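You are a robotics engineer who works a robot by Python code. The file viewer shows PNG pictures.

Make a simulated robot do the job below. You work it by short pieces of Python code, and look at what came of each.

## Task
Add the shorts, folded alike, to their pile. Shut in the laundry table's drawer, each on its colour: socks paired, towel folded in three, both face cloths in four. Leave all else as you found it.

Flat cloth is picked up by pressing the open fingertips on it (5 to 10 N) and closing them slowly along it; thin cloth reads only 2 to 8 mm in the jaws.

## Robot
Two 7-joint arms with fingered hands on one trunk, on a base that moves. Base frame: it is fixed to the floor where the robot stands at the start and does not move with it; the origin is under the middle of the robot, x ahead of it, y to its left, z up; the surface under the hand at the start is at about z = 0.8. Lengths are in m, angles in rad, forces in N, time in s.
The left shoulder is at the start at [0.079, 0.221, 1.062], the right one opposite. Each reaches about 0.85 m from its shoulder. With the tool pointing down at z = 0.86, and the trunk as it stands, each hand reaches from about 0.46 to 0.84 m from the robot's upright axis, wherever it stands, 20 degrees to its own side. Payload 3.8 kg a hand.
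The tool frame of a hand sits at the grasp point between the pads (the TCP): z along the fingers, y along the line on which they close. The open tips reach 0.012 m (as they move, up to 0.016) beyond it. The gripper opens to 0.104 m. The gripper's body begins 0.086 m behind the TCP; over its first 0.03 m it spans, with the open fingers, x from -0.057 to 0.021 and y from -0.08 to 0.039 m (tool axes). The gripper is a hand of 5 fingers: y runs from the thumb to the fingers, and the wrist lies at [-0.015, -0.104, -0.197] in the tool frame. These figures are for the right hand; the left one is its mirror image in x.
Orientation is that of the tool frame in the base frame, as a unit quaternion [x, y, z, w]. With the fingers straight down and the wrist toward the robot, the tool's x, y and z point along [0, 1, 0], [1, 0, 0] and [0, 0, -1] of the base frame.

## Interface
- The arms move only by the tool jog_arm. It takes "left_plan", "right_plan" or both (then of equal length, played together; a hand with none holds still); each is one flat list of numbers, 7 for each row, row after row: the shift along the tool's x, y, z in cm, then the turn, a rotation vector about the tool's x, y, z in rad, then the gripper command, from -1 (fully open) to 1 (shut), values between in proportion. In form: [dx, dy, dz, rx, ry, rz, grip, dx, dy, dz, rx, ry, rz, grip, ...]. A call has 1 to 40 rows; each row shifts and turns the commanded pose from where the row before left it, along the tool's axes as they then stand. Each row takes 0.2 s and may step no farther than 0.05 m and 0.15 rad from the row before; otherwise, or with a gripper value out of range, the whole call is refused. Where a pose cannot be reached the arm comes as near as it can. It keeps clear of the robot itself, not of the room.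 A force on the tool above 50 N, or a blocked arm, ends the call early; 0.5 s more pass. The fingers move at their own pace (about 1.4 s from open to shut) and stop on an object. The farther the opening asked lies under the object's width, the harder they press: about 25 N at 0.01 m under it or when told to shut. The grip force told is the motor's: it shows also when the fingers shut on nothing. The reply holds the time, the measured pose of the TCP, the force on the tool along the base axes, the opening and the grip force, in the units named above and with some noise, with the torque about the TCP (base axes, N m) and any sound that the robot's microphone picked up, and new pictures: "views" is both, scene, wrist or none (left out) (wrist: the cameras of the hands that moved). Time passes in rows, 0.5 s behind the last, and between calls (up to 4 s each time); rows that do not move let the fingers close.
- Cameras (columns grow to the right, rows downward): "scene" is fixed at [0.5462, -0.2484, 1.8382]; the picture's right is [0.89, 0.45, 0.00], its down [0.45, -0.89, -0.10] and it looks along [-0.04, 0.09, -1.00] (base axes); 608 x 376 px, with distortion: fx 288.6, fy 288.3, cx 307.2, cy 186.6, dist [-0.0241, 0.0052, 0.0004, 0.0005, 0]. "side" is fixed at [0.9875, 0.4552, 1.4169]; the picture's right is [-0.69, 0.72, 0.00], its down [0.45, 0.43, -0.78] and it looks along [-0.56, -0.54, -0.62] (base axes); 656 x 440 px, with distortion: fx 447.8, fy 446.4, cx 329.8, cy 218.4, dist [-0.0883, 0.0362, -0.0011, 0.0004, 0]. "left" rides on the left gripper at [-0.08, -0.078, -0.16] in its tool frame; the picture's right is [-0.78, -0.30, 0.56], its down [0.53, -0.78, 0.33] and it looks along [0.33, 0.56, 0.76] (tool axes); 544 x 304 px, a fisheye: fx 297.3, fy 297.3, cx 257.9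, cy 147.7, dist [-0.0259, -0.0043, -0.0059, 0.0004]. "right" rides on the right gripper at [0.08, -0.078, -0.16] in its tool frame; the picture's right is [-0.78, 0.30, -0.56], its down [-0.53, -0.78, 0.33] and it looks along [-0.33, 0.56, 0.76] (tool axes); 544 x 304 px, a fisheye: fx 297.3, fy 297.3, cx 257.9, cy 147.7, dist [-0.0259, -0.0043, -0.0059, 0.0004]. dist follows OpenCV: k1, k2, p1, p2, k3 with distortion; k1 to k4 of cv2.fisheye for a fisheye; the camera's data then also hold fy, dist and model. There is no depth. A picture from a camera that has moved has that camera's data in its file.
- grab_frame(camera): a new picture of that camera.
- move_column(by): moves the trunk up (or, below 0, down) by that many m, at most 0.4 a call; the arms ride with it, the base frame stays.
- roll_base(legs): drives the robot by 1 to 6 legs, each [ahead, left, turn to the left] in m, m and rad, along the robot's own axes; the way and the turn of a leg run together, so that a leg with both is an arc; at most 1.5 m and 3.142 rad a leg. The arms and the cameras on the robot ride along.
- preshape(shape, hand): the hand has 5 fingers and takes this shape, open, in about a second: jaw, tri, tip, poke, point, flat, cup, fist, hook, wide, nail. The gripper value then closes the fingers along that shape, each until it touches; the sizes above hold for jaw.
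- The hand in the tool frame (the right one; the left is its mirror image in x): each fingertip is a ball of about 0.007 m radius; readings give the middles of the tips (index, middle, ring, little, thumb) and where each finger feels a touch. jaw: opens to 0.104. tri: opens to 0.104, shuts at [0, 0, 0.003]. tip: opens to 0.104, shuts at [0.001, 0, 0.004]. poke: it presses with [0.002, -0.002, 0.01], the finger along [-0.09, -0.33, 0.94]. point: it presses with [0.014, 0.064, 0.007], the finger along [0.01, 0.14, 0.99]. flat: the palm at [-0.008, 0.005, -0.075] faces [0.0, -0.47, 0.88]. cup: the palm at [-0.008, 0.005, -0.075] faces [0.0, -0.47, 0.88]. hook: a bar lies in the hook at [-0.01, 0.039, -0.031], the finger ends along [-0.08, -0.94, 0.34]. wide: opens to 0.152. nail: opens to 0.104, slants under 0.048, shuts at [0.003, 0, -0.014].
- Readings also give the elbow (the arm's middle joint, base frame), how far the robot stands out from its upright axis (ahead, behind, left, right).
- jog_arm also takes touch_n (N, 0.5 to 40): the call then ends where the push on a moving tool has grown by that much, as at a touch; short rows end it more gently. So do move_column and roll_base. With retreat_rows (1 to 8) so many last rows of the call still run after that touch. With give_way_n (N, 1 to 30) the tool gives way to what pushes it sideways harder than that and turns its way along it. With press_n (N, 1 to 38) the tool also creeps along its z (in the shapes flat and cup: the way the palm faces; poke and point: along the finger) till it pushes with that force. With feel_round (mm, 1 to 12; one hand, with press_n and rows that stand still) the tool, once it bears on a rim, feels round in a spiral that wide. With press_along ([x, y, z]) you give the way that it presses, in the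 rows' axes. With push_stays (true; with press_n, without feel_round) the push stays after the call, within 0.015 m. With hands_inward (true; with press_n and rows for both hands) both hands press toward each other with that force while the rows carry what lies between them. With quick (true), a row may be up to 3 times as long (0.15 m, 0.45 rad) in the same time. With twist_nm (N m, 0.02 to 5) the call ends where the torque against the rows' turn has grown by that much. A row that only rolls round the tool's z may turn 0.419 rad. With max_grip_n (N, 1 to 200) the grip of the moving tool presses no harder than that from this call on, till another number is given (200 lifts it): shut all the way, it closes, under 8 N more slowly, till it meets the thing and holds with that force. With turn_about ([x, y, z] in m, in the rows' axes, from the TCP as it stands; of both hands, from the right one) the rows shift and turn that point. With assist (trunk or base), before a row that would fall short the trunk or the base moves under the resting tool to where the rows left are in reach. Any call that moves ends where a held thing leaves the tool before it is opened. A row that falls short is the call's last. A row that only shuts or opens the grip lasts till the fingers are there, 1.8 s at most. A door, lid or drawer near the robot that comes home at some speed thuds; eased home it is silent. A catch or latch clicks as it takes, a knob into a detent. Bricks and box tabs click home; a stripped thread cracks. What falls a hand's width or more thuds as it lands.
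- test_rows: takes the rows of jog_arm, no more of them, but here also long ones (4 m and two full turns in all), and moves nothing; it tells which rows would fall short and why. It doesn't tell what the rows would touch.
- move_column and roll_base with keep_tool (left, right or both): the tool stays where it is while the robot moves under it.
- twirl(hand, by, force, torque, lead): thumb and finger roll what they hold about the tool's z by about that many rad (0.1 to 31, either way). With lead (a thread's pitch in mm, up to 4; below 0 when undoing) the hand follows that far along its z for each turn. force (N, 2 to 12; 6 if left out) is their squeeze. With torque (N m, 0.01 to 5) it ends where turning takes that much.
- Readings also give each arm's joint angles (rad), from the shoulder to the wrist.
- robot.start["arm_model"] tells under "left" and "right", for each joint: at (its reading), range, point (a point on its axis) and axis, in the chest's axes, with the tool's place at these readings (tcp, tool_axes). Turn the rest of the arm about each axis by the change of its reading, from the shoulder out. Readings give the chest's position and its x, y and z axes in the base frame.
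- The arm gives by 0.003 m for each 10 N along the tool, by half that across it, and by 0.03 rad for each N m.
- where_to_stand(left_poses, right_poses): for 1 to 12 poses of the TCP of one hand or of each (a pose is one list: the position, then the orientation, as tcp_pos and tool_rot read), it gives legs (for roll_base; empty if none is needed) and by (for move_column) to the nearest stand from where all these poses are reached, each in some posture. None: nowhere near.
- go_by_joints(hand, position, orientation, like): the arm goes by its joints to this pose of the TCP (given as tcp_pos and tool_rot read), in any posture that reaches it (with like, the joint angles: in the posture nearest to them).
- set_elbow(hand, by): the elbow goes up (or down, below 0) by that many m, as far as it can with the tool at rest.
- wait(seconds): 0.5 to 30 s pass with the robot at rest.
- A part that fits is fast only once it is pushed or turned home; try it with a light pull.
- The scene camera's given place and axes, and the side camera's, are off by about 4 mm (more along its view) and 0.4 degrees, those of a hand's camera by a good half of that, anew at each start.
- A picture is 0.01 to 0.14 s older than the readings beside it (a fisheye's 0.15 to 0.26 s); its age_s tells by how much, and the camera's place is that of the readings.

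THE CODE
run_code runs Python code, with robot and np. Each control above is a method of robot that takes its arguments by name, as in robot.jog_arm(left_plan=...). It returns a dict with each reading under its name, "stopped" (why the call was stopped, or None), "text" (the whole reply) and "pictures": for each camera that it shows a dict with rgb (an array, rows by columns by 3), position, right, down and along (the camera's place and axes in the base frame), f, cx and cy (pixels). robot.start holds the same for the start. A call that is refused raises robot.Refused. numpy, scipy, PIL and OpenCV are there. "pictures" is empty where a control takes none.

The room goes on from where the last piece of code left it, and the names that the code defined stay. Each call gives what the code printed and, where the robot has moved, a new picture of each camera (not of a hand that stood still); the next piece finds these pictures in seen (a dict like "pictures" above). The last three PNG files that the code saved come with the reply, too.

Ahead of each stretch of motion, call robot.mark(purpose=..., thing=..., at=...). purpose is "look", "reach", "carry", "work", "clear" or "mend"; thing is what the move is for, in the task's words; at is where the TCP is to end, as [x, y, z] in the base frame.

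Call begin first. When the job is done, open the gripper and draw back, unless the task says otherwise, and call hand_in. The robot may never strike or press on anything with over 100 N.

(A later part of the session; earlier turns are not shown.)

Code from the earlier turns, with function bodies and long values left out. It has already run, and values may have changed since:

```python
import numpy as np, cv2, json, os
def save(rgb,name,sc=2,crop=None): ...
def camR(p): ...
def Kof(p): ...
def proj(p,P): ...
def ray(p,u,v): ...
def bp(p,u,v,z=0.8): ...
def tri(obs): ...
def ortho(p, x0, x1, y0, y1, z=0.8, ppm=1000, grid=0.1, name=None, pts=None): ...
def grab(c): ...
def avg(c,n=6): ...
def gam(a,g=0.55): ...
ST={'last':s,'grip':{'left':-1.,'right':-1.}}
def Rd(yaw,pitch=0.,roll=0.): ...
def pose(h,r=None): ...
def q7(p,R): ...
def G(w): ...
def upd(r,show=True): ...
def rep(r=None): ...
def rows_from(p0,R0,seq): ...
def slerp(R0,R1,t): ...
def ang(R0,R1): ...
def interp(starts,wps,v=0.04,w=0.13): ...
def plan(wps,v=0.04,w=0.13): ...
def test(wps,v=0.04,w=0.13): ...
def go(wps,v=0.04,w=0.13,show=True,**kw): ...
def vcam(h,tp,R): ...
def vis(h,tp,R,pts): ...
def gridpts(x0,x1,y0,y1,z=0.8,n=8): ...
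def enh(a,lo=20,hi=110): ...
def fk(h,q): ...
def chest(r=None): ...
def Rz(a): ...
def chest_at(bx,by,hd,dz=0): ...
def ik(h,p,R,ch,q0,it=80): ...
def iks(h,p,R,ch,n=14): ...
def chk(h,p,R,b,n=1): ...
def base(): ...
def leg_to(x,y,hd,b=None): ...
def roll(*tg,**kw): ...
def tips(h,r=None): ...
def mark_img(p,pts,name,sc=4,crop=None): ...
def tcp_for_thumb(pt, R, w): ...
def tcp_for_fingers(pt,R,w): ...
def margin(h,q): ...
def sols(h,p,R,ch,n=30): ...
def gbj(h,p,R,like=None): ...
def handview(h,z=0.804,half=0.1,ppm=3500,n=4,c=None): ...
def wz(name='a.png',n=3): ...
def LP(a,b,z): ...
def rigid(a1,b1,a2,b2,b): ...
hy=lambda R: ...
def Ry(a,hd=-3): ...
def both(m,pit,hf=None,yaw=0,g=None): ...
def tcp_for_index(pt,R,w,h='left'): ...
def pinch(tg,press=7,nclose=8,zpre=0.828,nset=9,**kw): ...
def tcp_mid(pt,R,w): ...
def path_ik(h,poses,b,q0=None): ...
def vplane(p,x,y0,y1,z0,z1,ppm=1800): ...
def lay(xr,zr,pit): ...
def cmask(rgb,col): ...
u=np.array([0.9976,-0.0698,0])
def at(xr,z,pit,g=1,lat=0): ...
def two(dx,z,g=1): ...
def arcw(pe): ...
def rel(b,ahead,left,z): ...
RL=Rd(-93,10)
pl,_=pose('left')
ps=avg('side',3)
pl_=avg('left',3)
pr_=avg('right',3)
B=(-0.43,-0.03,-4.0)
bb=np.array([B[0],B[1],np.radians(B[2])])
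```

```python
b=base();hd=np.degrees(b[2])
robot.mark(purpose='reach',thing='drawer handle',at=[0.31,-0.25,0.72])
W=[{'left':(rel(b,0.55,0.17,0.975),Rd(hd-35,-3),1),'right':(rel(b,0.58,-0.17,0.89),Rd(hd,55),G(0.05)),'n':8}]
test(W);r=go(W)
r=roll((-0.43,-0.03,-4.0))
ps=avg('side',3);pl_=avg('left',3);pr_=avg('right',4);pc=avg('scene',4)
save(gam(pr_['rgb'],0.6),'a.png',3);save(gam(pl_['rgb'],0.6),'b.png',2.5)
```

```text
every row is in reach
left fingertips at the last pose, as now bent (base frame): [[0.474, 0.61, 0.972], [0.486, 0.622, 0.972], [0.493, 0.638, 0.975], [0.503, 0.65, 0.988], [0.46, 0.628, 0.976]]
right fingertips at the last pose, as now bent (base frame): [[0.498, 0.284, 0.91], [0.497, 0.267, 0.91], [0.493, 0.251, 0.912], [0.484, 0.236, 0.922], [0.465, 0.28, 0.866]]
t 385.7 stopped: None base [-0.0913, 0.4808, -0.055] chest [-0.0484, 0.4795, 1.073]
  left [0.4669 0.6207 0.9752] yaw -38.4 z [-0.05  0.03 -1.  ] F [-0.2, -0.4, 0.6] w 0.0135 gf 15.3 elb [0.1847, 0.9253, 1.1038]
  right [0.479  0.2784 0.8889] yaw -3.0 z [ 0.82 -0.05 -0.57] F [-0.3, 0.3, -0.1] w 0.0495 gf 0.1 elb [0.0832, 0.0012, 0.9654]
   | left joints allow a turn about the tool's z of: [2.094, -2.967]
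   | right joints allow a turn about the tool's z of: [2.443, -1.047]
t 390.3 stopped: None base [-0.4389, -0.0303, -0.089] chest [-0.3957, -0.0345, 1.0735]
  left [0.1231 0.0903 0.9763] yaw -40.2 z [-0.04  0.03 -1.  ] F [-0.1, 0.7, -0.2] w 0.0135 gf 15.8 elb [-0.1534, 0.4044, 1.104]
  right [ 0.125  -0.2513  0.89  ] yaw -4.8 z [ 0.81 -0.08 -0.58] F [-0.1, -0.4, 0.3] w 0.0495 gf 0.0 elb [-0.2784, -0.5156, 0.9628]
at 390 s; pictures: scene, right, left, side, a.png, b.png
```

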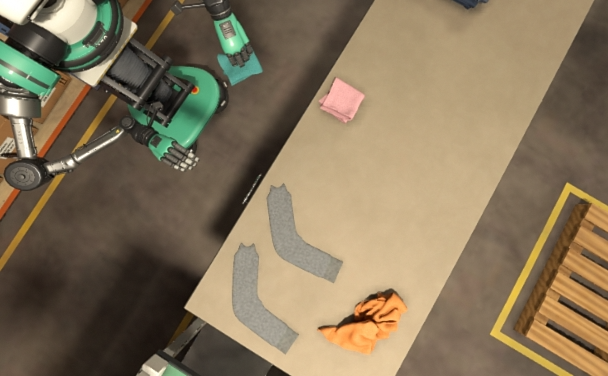

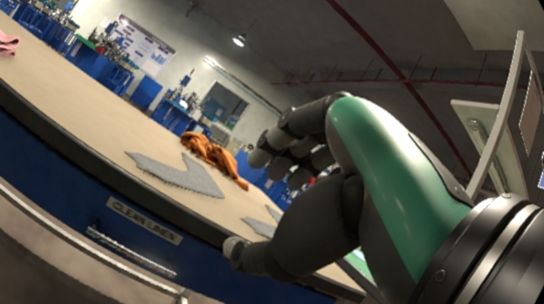

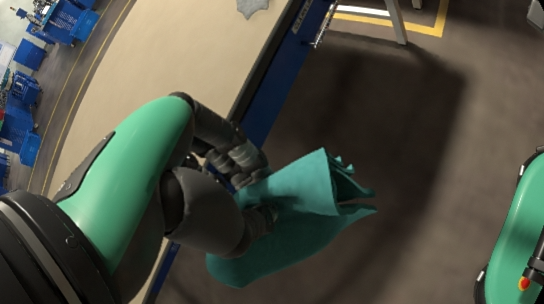

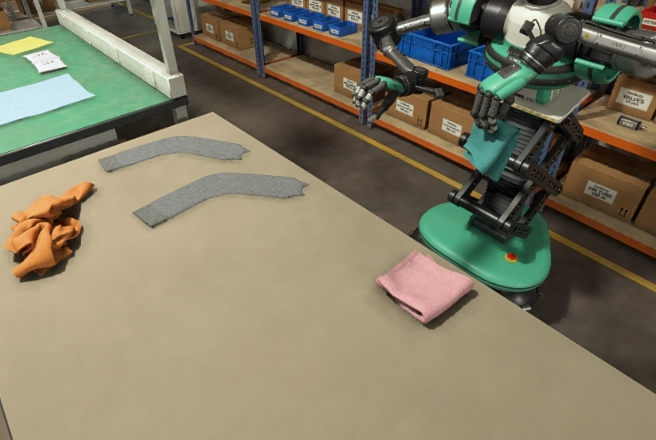

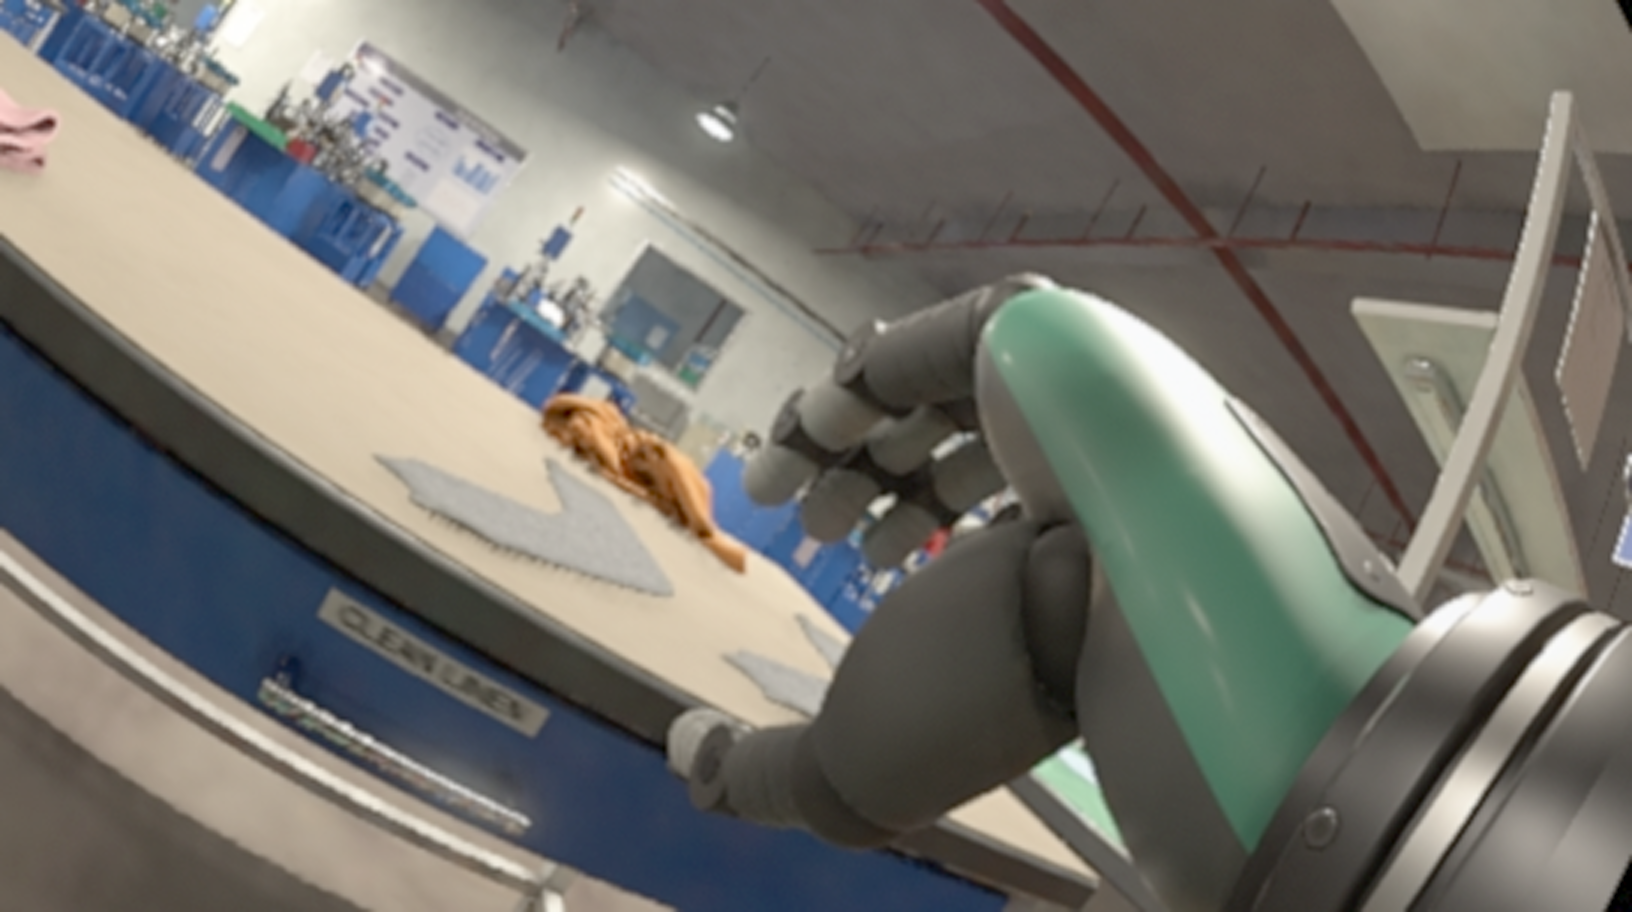

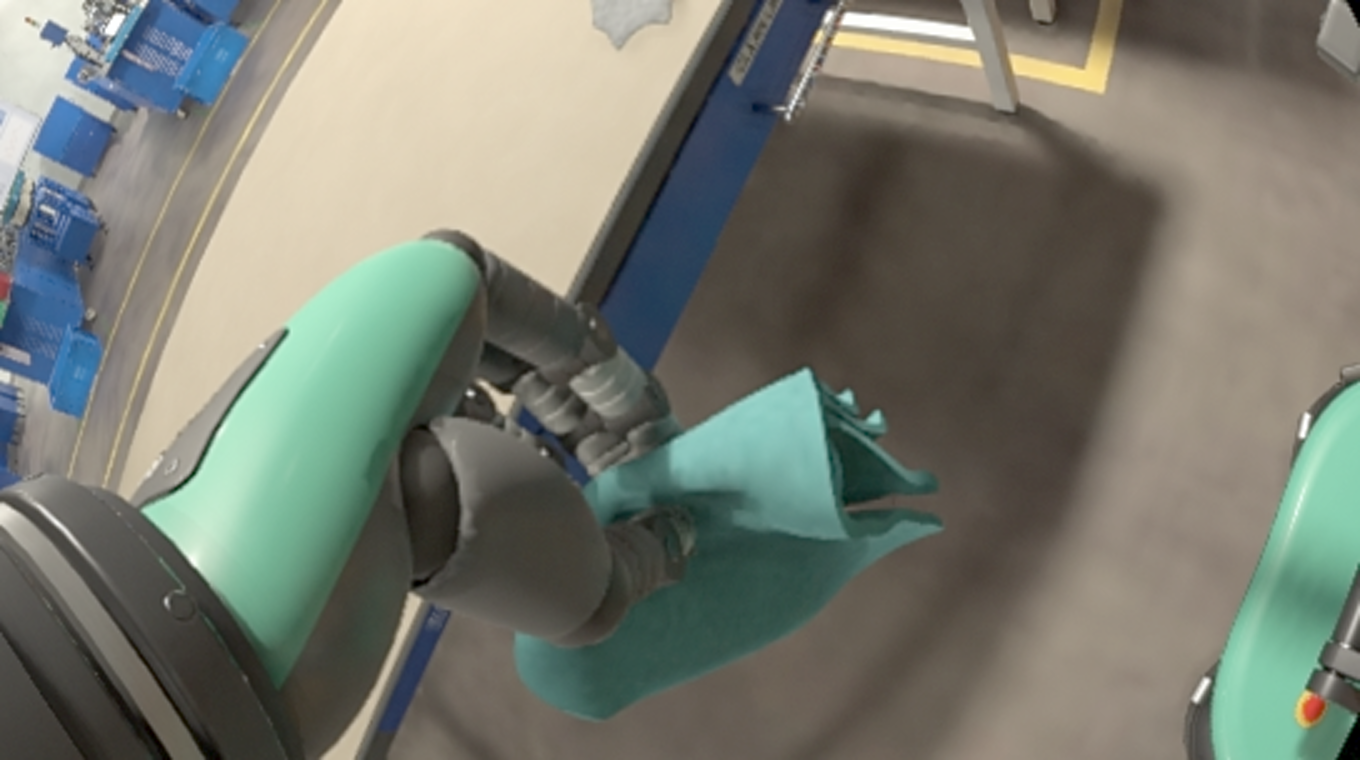

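```python
save(pc['rgb'],'a.png',12,(230,165,275,215))
e1=tri([(pr_,265/3-.33,695/3-.33),(pl_,789/2.5-.3,118/2.5-.3)]);print('left end',e1)
print('post foot',tri([(pr_,288/3-.33,662/3-.33),(pl_,757/2.5-.3,106/2.5-.3)]))
print('label TL',tri([(pr_,331/3-.33,589/3-.33),(pl_,728/2.5-.3,72/2.5-.3)]))
print('left end w scene',tri([(pr_,265/3-.33,695/3-.33),(pl_,789/2.5-.3,118/2.5-.3),(pc,261,175)]))
print('right end',tri([(pr_,524/3-.33,826/3-.33),(pc,243,203.5)]))
def onplane(p,u_,v_,x0):
    d=ray(p,u_,v_);o=np.array(p['position']); nrm=np.array([1,-0.069,0]); t=(x0-o@nrm)/(d@nrm); return o+t*d
for q in [(0,530),(560,880),(1005,905),(0,325),(0,240)]: print(q,onplane(pr_,q[0]/3,q[1]/3,0.36))
for q in [(385,730),(445,612)]: print(q,onplane(pl_,q[0]/2.5,q[1]/2.5,0.36))
```

```text
left end (array([ 0.3103, -0.186 ,  0.7095]), array([0.0026, 0.0026]))
post foot (array([ 0.3389, -0.191 ,  0.7152]), array([0.0026, 0.0026]))
label TL (array([ 0.344 , -0.1931,  0.7577]), array([0.0027, 0.0027]))
left end w scene (array([ 0.312 , -0.188 ,  0.7077]), array([0.0038, 0.0018, 0.0025]))
right end (array([ 0.3025, -0.3206,  0.7096]), array([0.0016, 0.0016]))
(0, 530) [ 0.3584 -0.0226  0.6726]
(560, 880) [ 0.3344 -0.3711  0.6656]
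(1005, 905) [ 0.3145 -0.659   0.7575]
(0, 325) [0.3616 0.0226 0.7621]
(0, 240) [0.3631 0.0455 0.7951]
(385, 730) [0.3848 0.3598 0.7821]
(445, 612) [0.3771 0.2484 0.7743]
at 390 s; pictures: a.png
```

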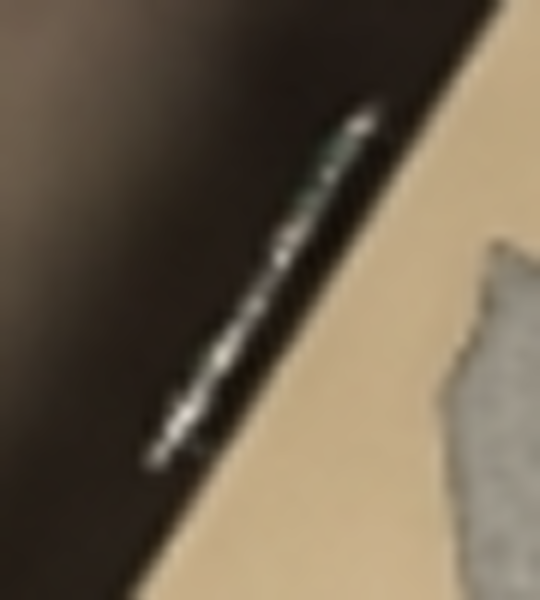

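```python
RH=Rd(-4,70);BAR=np.array([0.3075,-0.24,0.711])
pre=BAR-RH[:,2]*0.045
r=go([{'right':(np.array([0.19,-0.245,0.77]),Rd(-4,66),G(0.04)),'n':4},{'right':(pre,RH,G(0.036)),'n':3}])
pr2=avg('right',4);pl2=avg('left',3)
pts=np.array([[0.311,-0.187,0.71],[0.302,-0.321,0.71],BAR])
mark_img({**pr2,'rgb':gam(pr2['rgb'],0.6)},pts,'a.png',3)
```

```text
t 392.4 stopped: None base [-0.4388, -0.0302, -0.089] chest [-0.3958, -0.0347, 1.0744]
  left [0.1233 0.0905 0.9762] yaw -40.2 z [-0.04  0.03 -1.  ] F [-0.1, -0.1, -0.4] w 0.0135 gf 14.4 elb [-0.1496, 0.4035, 1.1024]
  right [ 0.2658 -0.2374  0.7251] yaw -3.4 z [ 0.94 -0.06 -0.34] F [0.0, 0.0, -0.2] w 0.0381 gf 0.1 elb [-0.1935, -0.3814, 0.8705]
   | right joints allow a turn about the tool's z of: [2.967, -5.236]
at 392 s; pictures: scene, right, side, a.png
```

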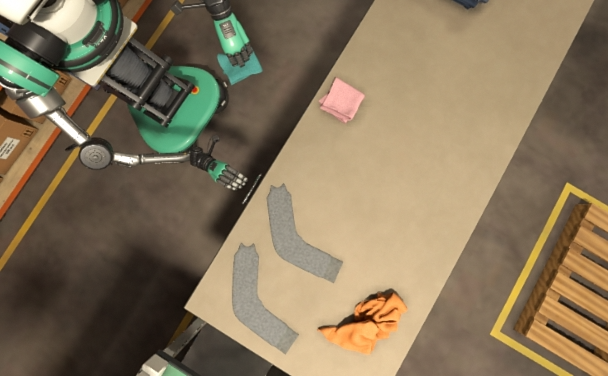

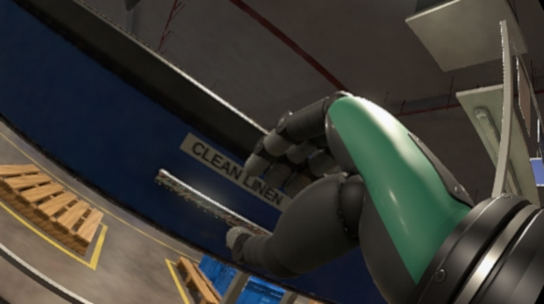

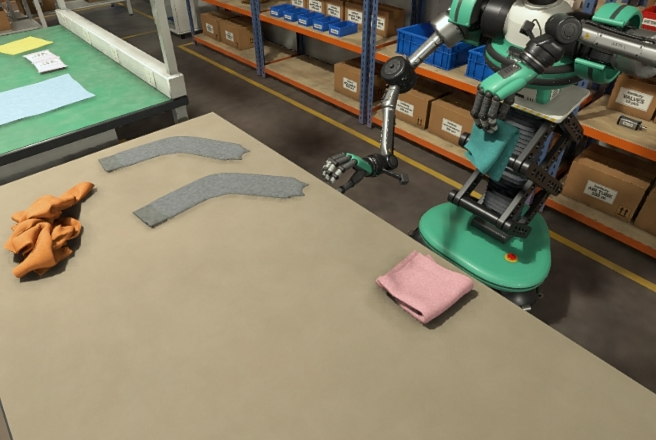

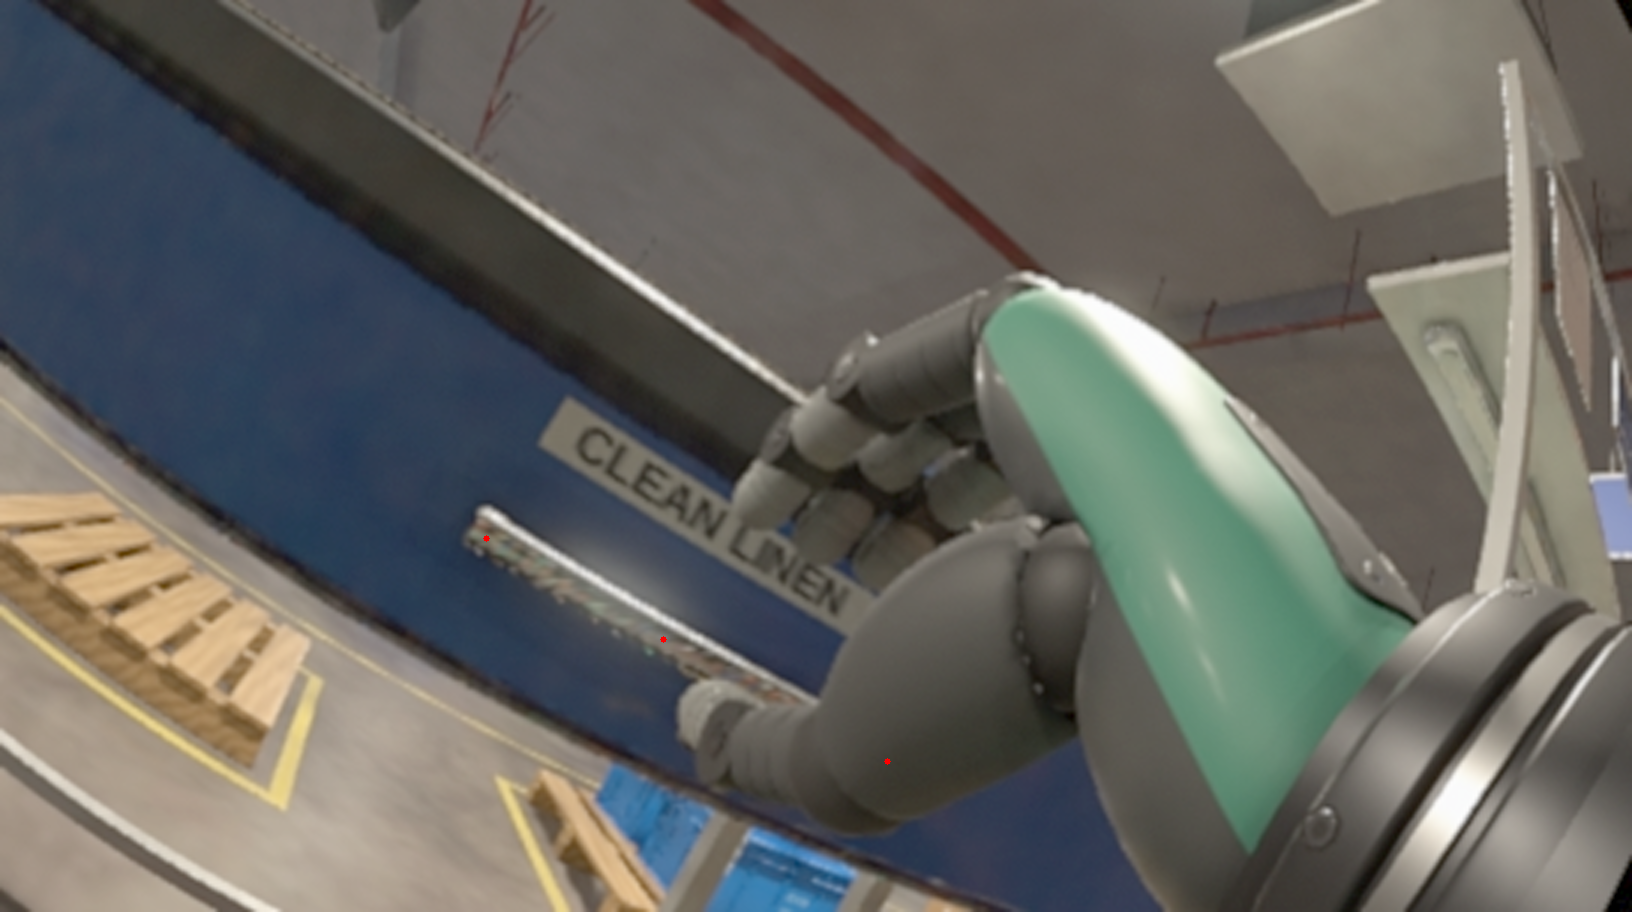

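```python
gp=BAR+RH[:,2]*0.006
r=go([{'right':(BAR-RH[:,2]*0.012,RH,G(0.034)),'n':2},{'right':(gp,RH,G(0.034)),'n':2}])
r=go([{'right':(None,None,1),'n':1},{'right':(None,None,1),'n':1}],max_grip_n=30)
print(ST['last']['text'].split('right_tcp_pos')[1][:700])
save(gam(avg('right',3)['rgb'],0.6),'a.png',4,(130,110,380,290))
```

```text
t 393.7 stopped: None base [-0.4388, -0.0301, -0.089] chest [-0.3956, -0.0345, 1.0743]
  left [0.1235 0.0907 0.9759] yaw -40.2 z [-0.04  0.03 -1.  ] F [0.4, 0.0, 0.9] w 0.0135 gf 15.3 elb [-0.1496, 0.4035, 1.1024]
  right [ 0.3127 -0.2392  0.7101] yaw -3.9 z [ 0.94 -0.07 -0.34] F [0.1, 0.2, 0.0] w 0.0339 gf 0.0 elb [-0.1614, -0.3185, 0.8743]
   | right joints allow a turn about the tool's z of: [3.142, -2.269]
t 395.8 stopped: None base [-0.4387, -0.0302, -0.089] chest [-0.3946, -0.0351, 1.0729]
  left [0.1234 0.0907 0.9752] yaw -40.2 z [-0.04  0.03 -1.  ] F [0.2, -0.1, -0.8] w 0.0135 gf 14.5 elb [-0.1496, 0.4035, 1.1024]
  right [ 0.3147 -0.2406  0.7095] yaw -3.3 z [ 0.94 -0.08 -0.34] F [4.1, -0.8, -0.6] w 0.0 gf 25.0 elb [-0.1633, -0.3192, 0.8729]
   | right_touch: [[0.0085, 0.0027, -0.004], [-0.01, 0.0006, -0.0026], [-0.0275, 0.0022, -0.0027], [-0.0436, 0.0019, -0.0085], [0.001, -0.0069, -0.0041]]
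   | right joints allow a turn about the tool's z of: [3.142, -2.269]
: [0.3147, -0.2406, 0.7095]
right_tool_rot: [0.6, 0.558, 0.386, 0.422]
right_contact_force: [4.1, -0.8, -0.6]
right_mean force: [1.26, 0.06, 0.35]
right_torque: [-0.26, -0.04, -0.05]
right_grip_width: 0.0
right_finger_force: 25.0
right_shape: jaw
right_fingertips: [[0.0066, 0.0025, 0.0035], [-0.0102, 0.0037, 0.0014], [-0.0282, 0.0056, 0.0], [-0.0431, 0.0041, -0.0121], [0.0011, -0.0094, 0.0024]]
right_touch: [[0.0085, 0.0027, -0.004], [-0.01, 0.0006, -0.0026], [-0.0275, 0.0022, -0.0027], [-0.0436, 0.0019, -0.0085], [0.001, -0.0069, -0.0041]]
right_joint angles: [1.087, 0.243, -1.461, 0.654, -1.424, -1.0, 2.655]
right_elbow: [-0.1633, -0.3192, 0.8729]
right joints allow a turn about the tool's
at 396 s; pictures: scene, right, side, a.png
```

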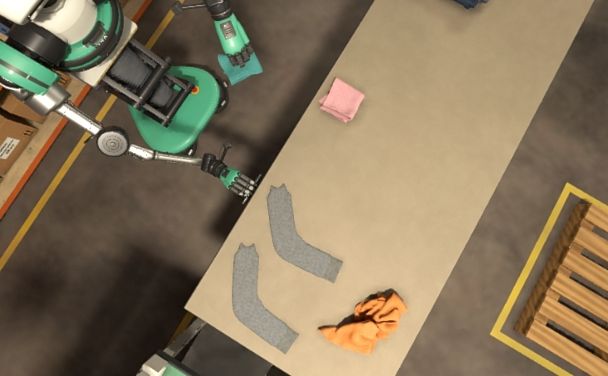

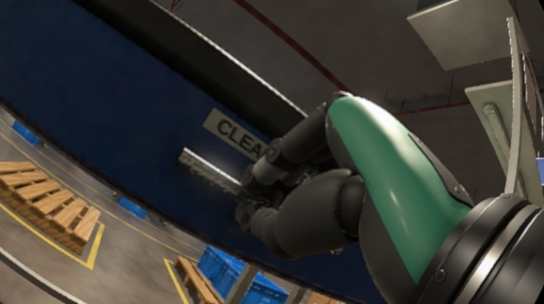

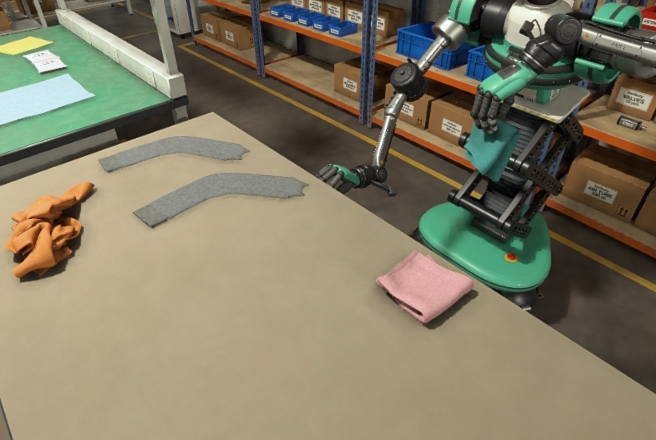

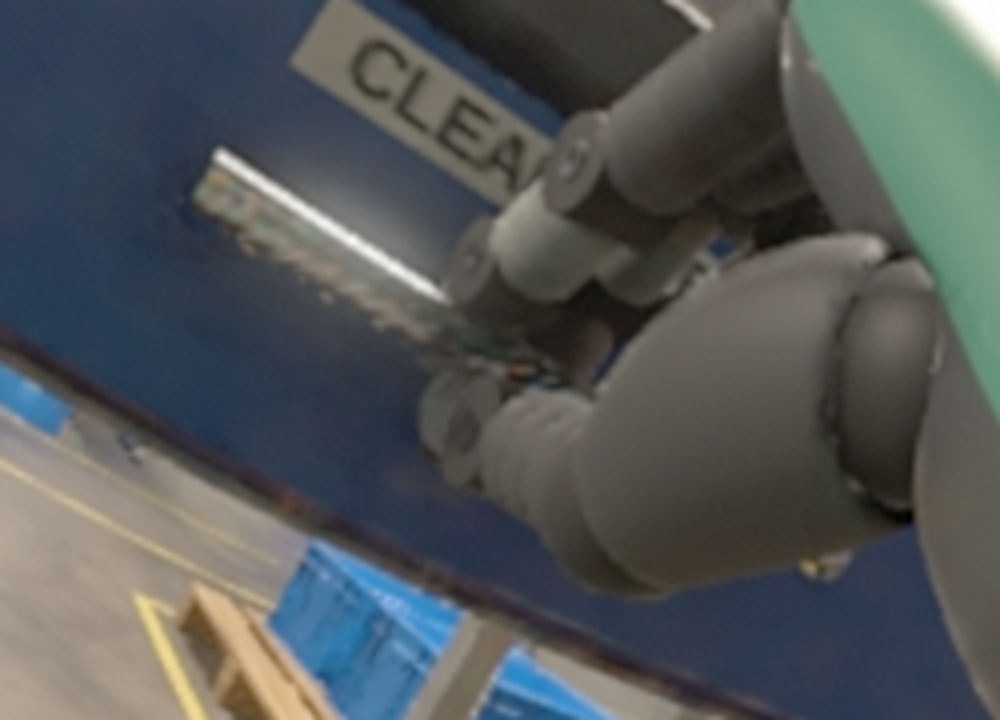

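```python
H0,RHm=pose('right')
robot.mark(purpose='work',thing='drawer: pull open',at=list(map(float,H0-u*0.33)))
r=go([{'right':(H0-u*0.01,None,1),'n':2},{'right':(H0-u*0.19,None,1),'n':9},{'right':(H0-u*0.20,None,1),'n':1}],give_way_n=8)
pc=avg('scene',4);ortho(pc,-0.1,0.5,-0.75,0.25,z=0.69,ppm=1200,name='a.png')
```

```text
t 398.8 stopped: None base [-0.4388, -0.0301, -0.089] chest [-0.395, -0.0346, 1.0729]
  left [0.123  0.0912 0.9753] yaw -40.2 z [-0.04  0.03 -1.  ] F [0.3, 0.4, -1.0] w 0.0135 gf 14.8 elb [-0.1496, 0.4035, 1.1024]
  right [ 0.115  -0.2261  0.7102] yaw -2.9 z [ 0.94 -0.07 -0.34] F [3.0, 2.1, -0.8] w 0.0 gf 25.0 elb [-0.2781, -0.4412, 0.8584]
   | right_touch: [[0.0083, 0.0025, -0.0048], [-0.0101, 0.0003, -0.0024], [-0.0281, 0.001, -0.0033], [-0.0427, 0.001, -0.0092], [0.0013, -0.0065, -0.0035]]
   | right joints allow a turn about the tool's z of: [2.618, -1.571]
at 399 s; pictures: scene, right, side, a.png
```

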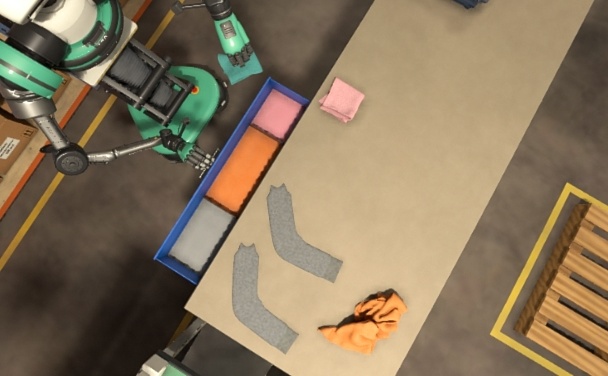

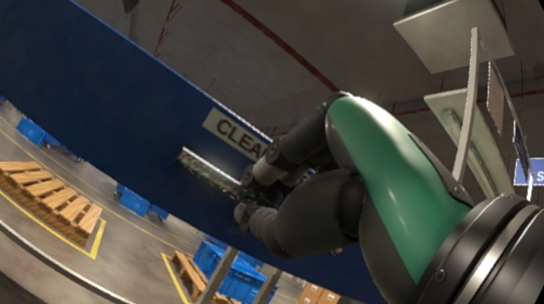

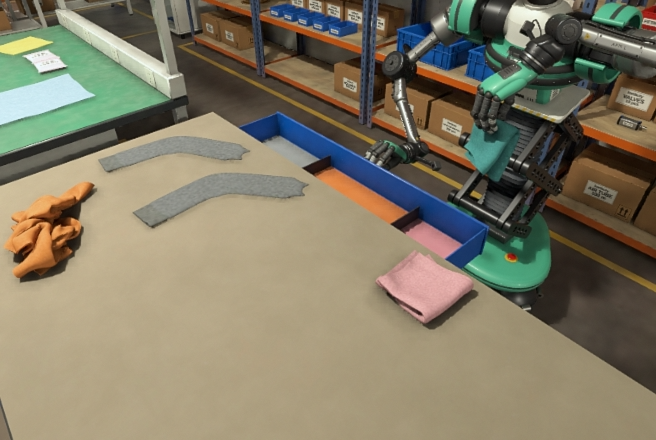

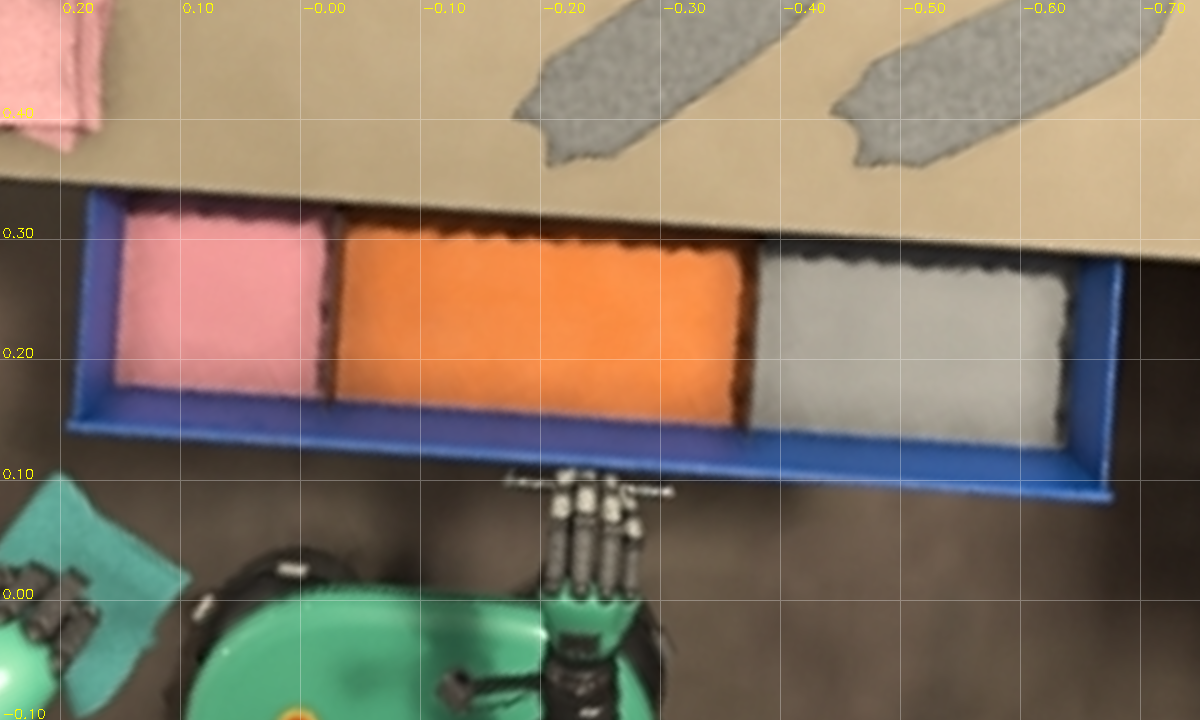

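```python
p,_=pose('right')
W=[{'right':(p-u*0.17,None,1),'n':17}]
test(W)
r=go(W,give_way_n=8,touch_n=7)
print(r['text'][:400])
pc=avg('scene',4);ortho(pc,-0.15,0.45,-0.75,0.25,z=0.68,ppm=1300,name='a.png')
```

```text
right hand would fall short: row 16, 17 (row 16: the arm would meet the robot's body; short by 0.011 m and 0.0 rad; the last pose is in reach with the trunk moved by -0.1 m; with assist the robot looks for a place from which the rows are in reach)
right fingertips at the last pose, as now bent (base frame): [[-0.051, -0.21, 0.712], [-0.054, -0.227, 0.713], [-0.057, -0.245, 0.715], [-0.069, -0.259, 0.719], [-0.058, -0.216, 0.702]]
t 405.1 stopped: None base [-0.4388, -0.0301, -0.089] chest [-0.3947, -0.034, 1.0729]
  left [0.124  0.092  0.9765] yaw -40.2 z [-0.04  0.03 -1.  ] F [1.0, 0.4, -0.7] w 0.0135 gf 14.6 elb [-0.1496, 0.4035, 1.1024]
  right [-0.0332 -0.2152  0.7087] yaw -3.1 z [ 0.94 -0.07 -0.34] F [5.3, 5.2, -0.1] w 0.0 gf 24.9 elb [-0.3443, -0.4693, 0.8645]
   | right_touch: [[0.0083, 0.0025, -0.0031], [-0.01, -0.0004, -0.0015], [-0.0263, 0.0011, -0.003], [-0.0414, 0.001, -0.0089], [0.0003, -0.0075, -0.0039]]
   | right hand out of reach, approached as far as the arm can: row 15 (row 15: the arm would meet the robot's body; short by 0.002 m and 0.0 rad)
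   | right joints allow a turn about the tool's z of: [0.0, -1.745]
time_s: 405.1
left_tcp_pos: [0.124, 0.092, 0.9765]
left_tool_rot: [0.907, 0.421, -0.014, -0.022]
left_contact_force: [1.0, 0.4, -0.7]
left_torque: [-0.01, -0.04, -0.01]
left_grip_width: 0.0135
left_finger_force: 14.6
left_shape: jaw
left_fingertips: [[-0.0066, 0.0133, 0.0038], [0.0118, 0.0143, 0.0021], [0.0271, 0.0102, 0.0004], [0.0426, 0.0102, -0.0113], [0.0024, -0.0092, 0.001]]
left_joint angles
at 406 s; pictures: scene, right, side, a.png
```

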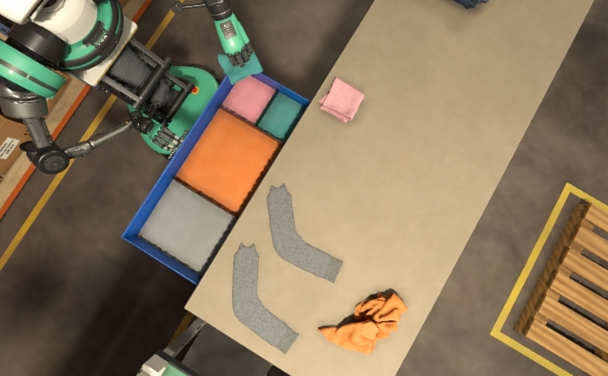

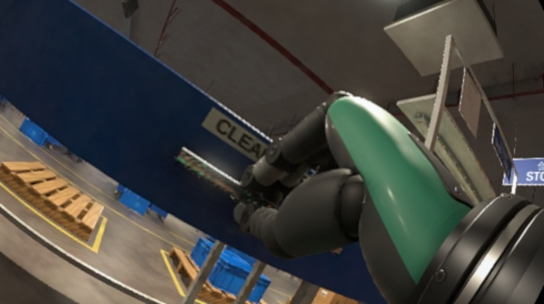

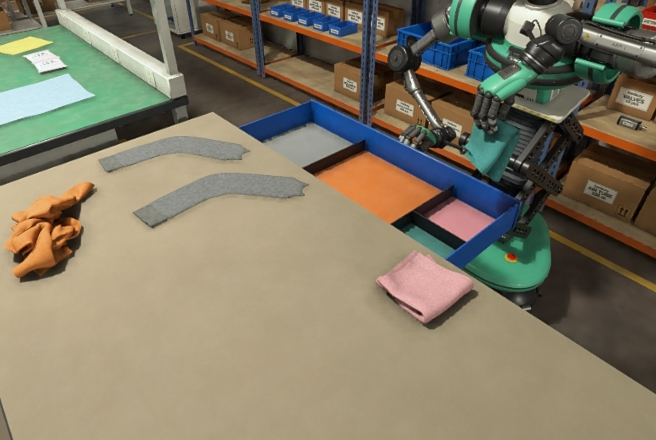

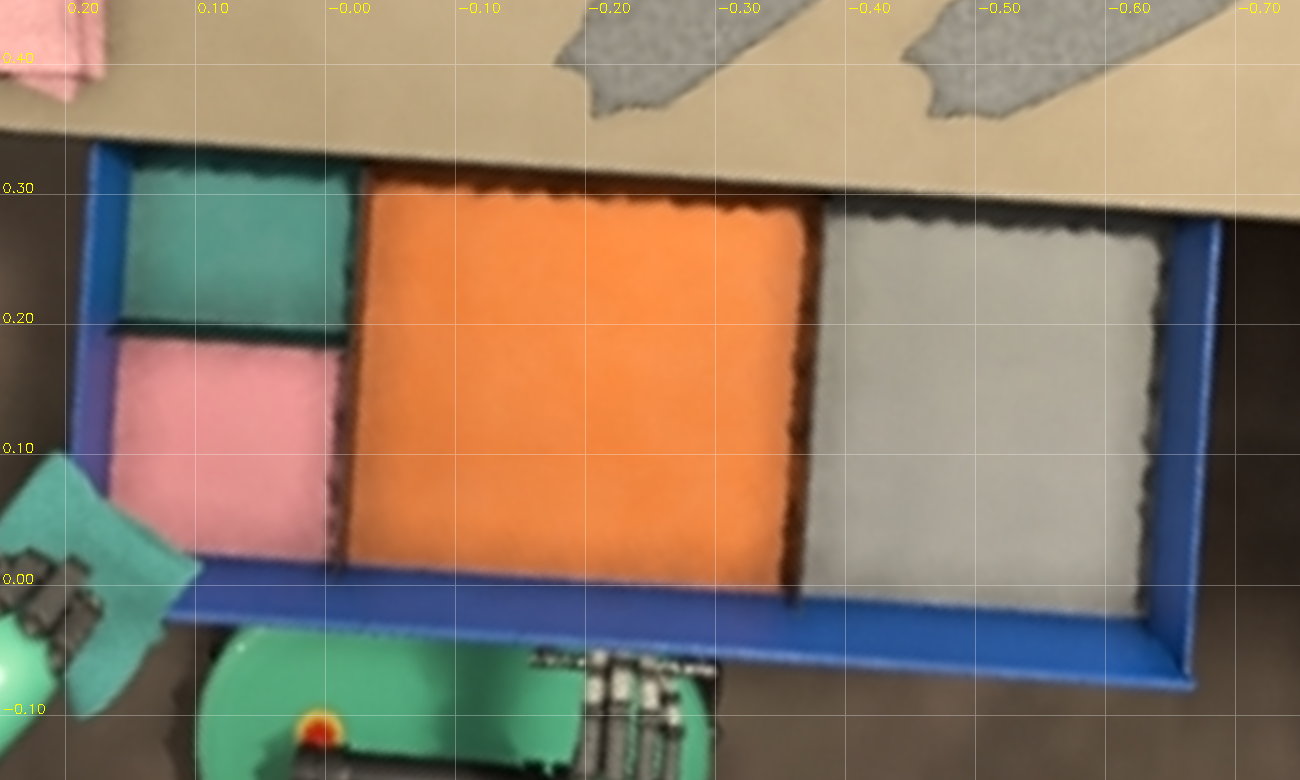

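```python
b=base()
r=robot.roll_base(legs=[[-0.05,0.001,0]],touch_n=6);upd(r)
pc=avg('scene',4);ortho(pc,-0.15,0.45,-0.75,0.25,z=0.68,ppm=1300,name='a.png')
ps=avg('side',4);save(ps['rgb'],'b.png',4,(230,80,540,290))
```

```text
t 407.6 stopped: stopped in leg 1: the force on the tool changed by as much as was asked; the commanded pose now lies on the row's line, as far along as the tool got base [-0.445, -0.0305, -0.09] chest [-0.4032, -0.0332, 1.0724]
  left [0.1146 0.0922 0.9758] yaw -40.2 z [-0.04  0.03 -1.  ] F [0.7, 0.4, -0.4] w 0.0135 gf 14.9 elb [-0.1597, 0.4032, 1.1034]
  right [-0.0402 -0.2154  0.7092] yaw -0.4 z [ 0.94 -0.08 -0.34] F [3.0, 2.3, -0.5] w 0.0 gf 25.2 elb [-0.3518, -0.4689, 0.8642]
   | right_touch: [[0.0078, 0.0022, -0.005], [-0.0099, 0.0006, -0.0035], [-0.0268, 0.001, -0.0028], [-0.0414, -0.0002, -0.0106], [0.0009, -0.0071, -0.0046]]
   | stopped in leg 1: the force on the tool changed by as much as was asked; the commanded pose now lies on the row's line, as far along as the tool got
at 409 s; pictures: scene, right, left, side, a.png, b.png
```

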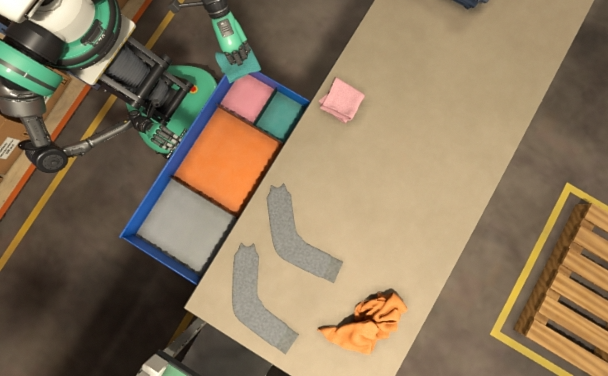

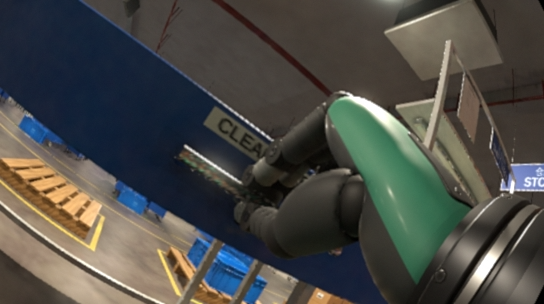

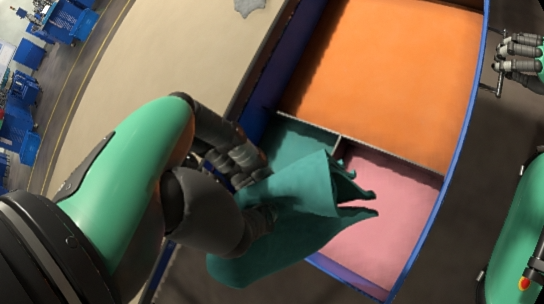

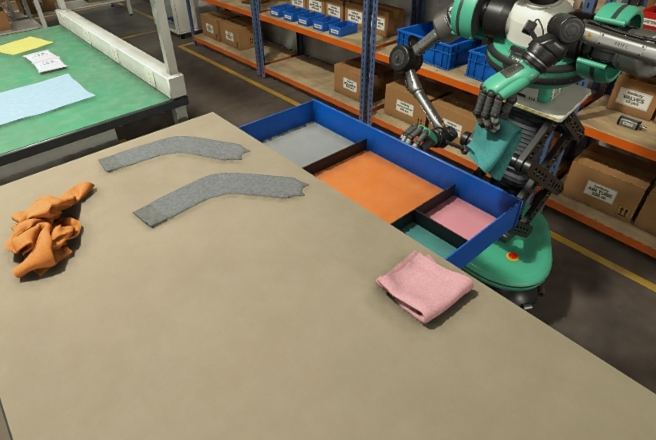

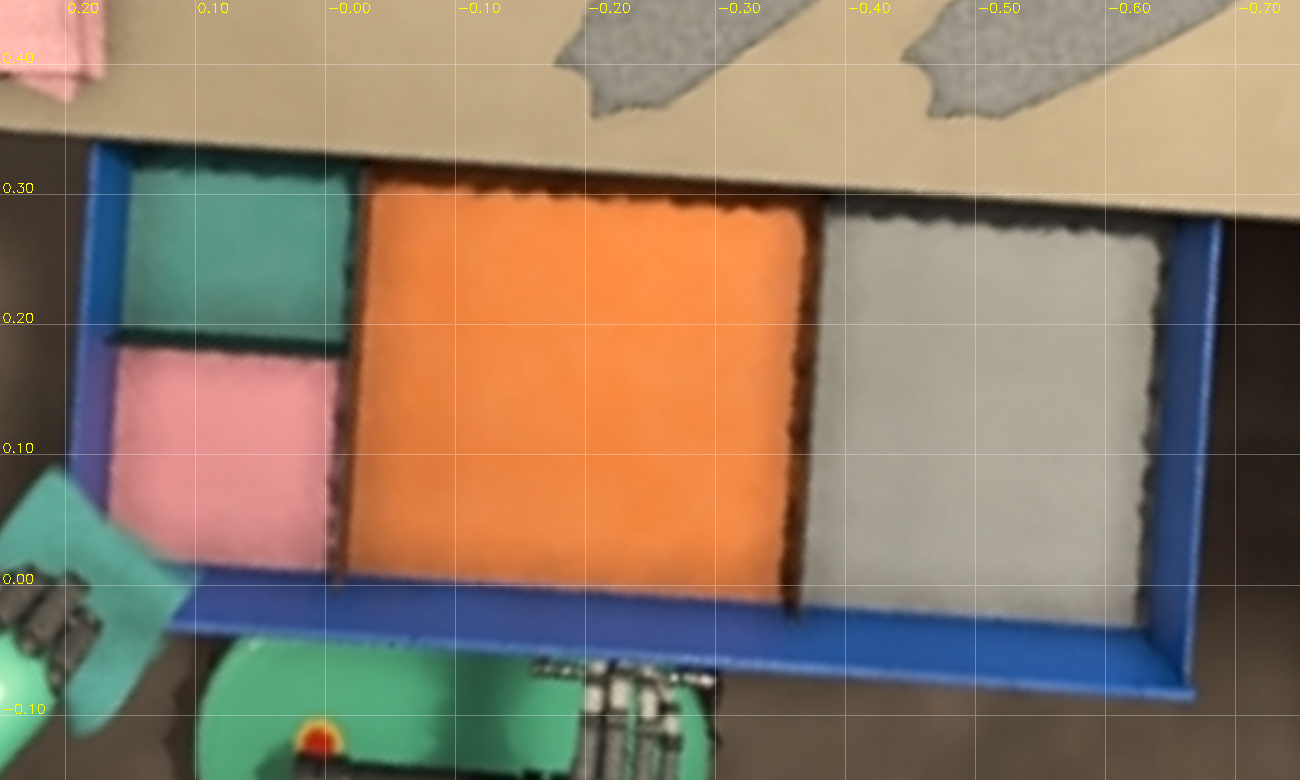

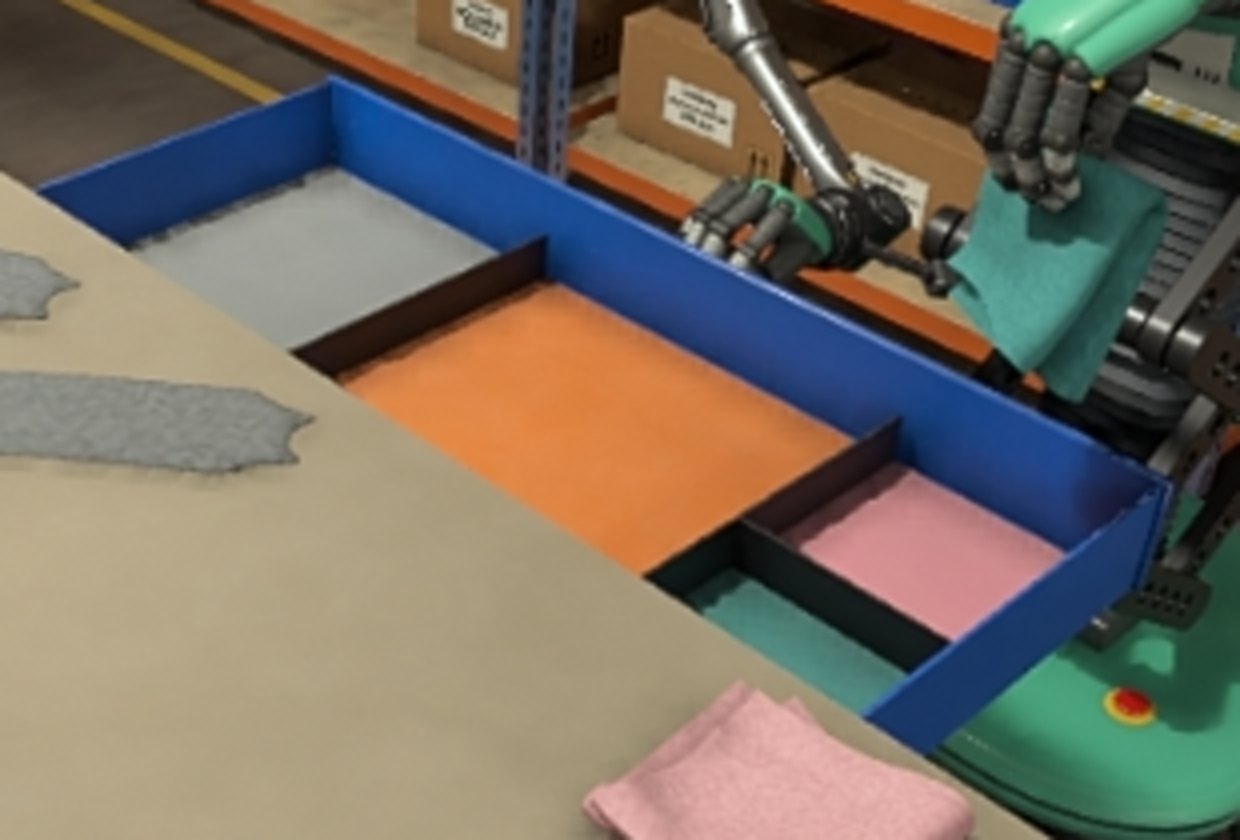

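```python
pl_=avg('left',5)
save(gam(pl_['rgb'],0.6),'a.png',4,(200,0,520,304))
save(gam(pc['rgb'],0.8),'b.png',5,(110,60,320,295))
DR=dict(pc=pc,ps=ps,pl=pl_)
```

```text
at 409 s; pictures: a.png, b.png
```

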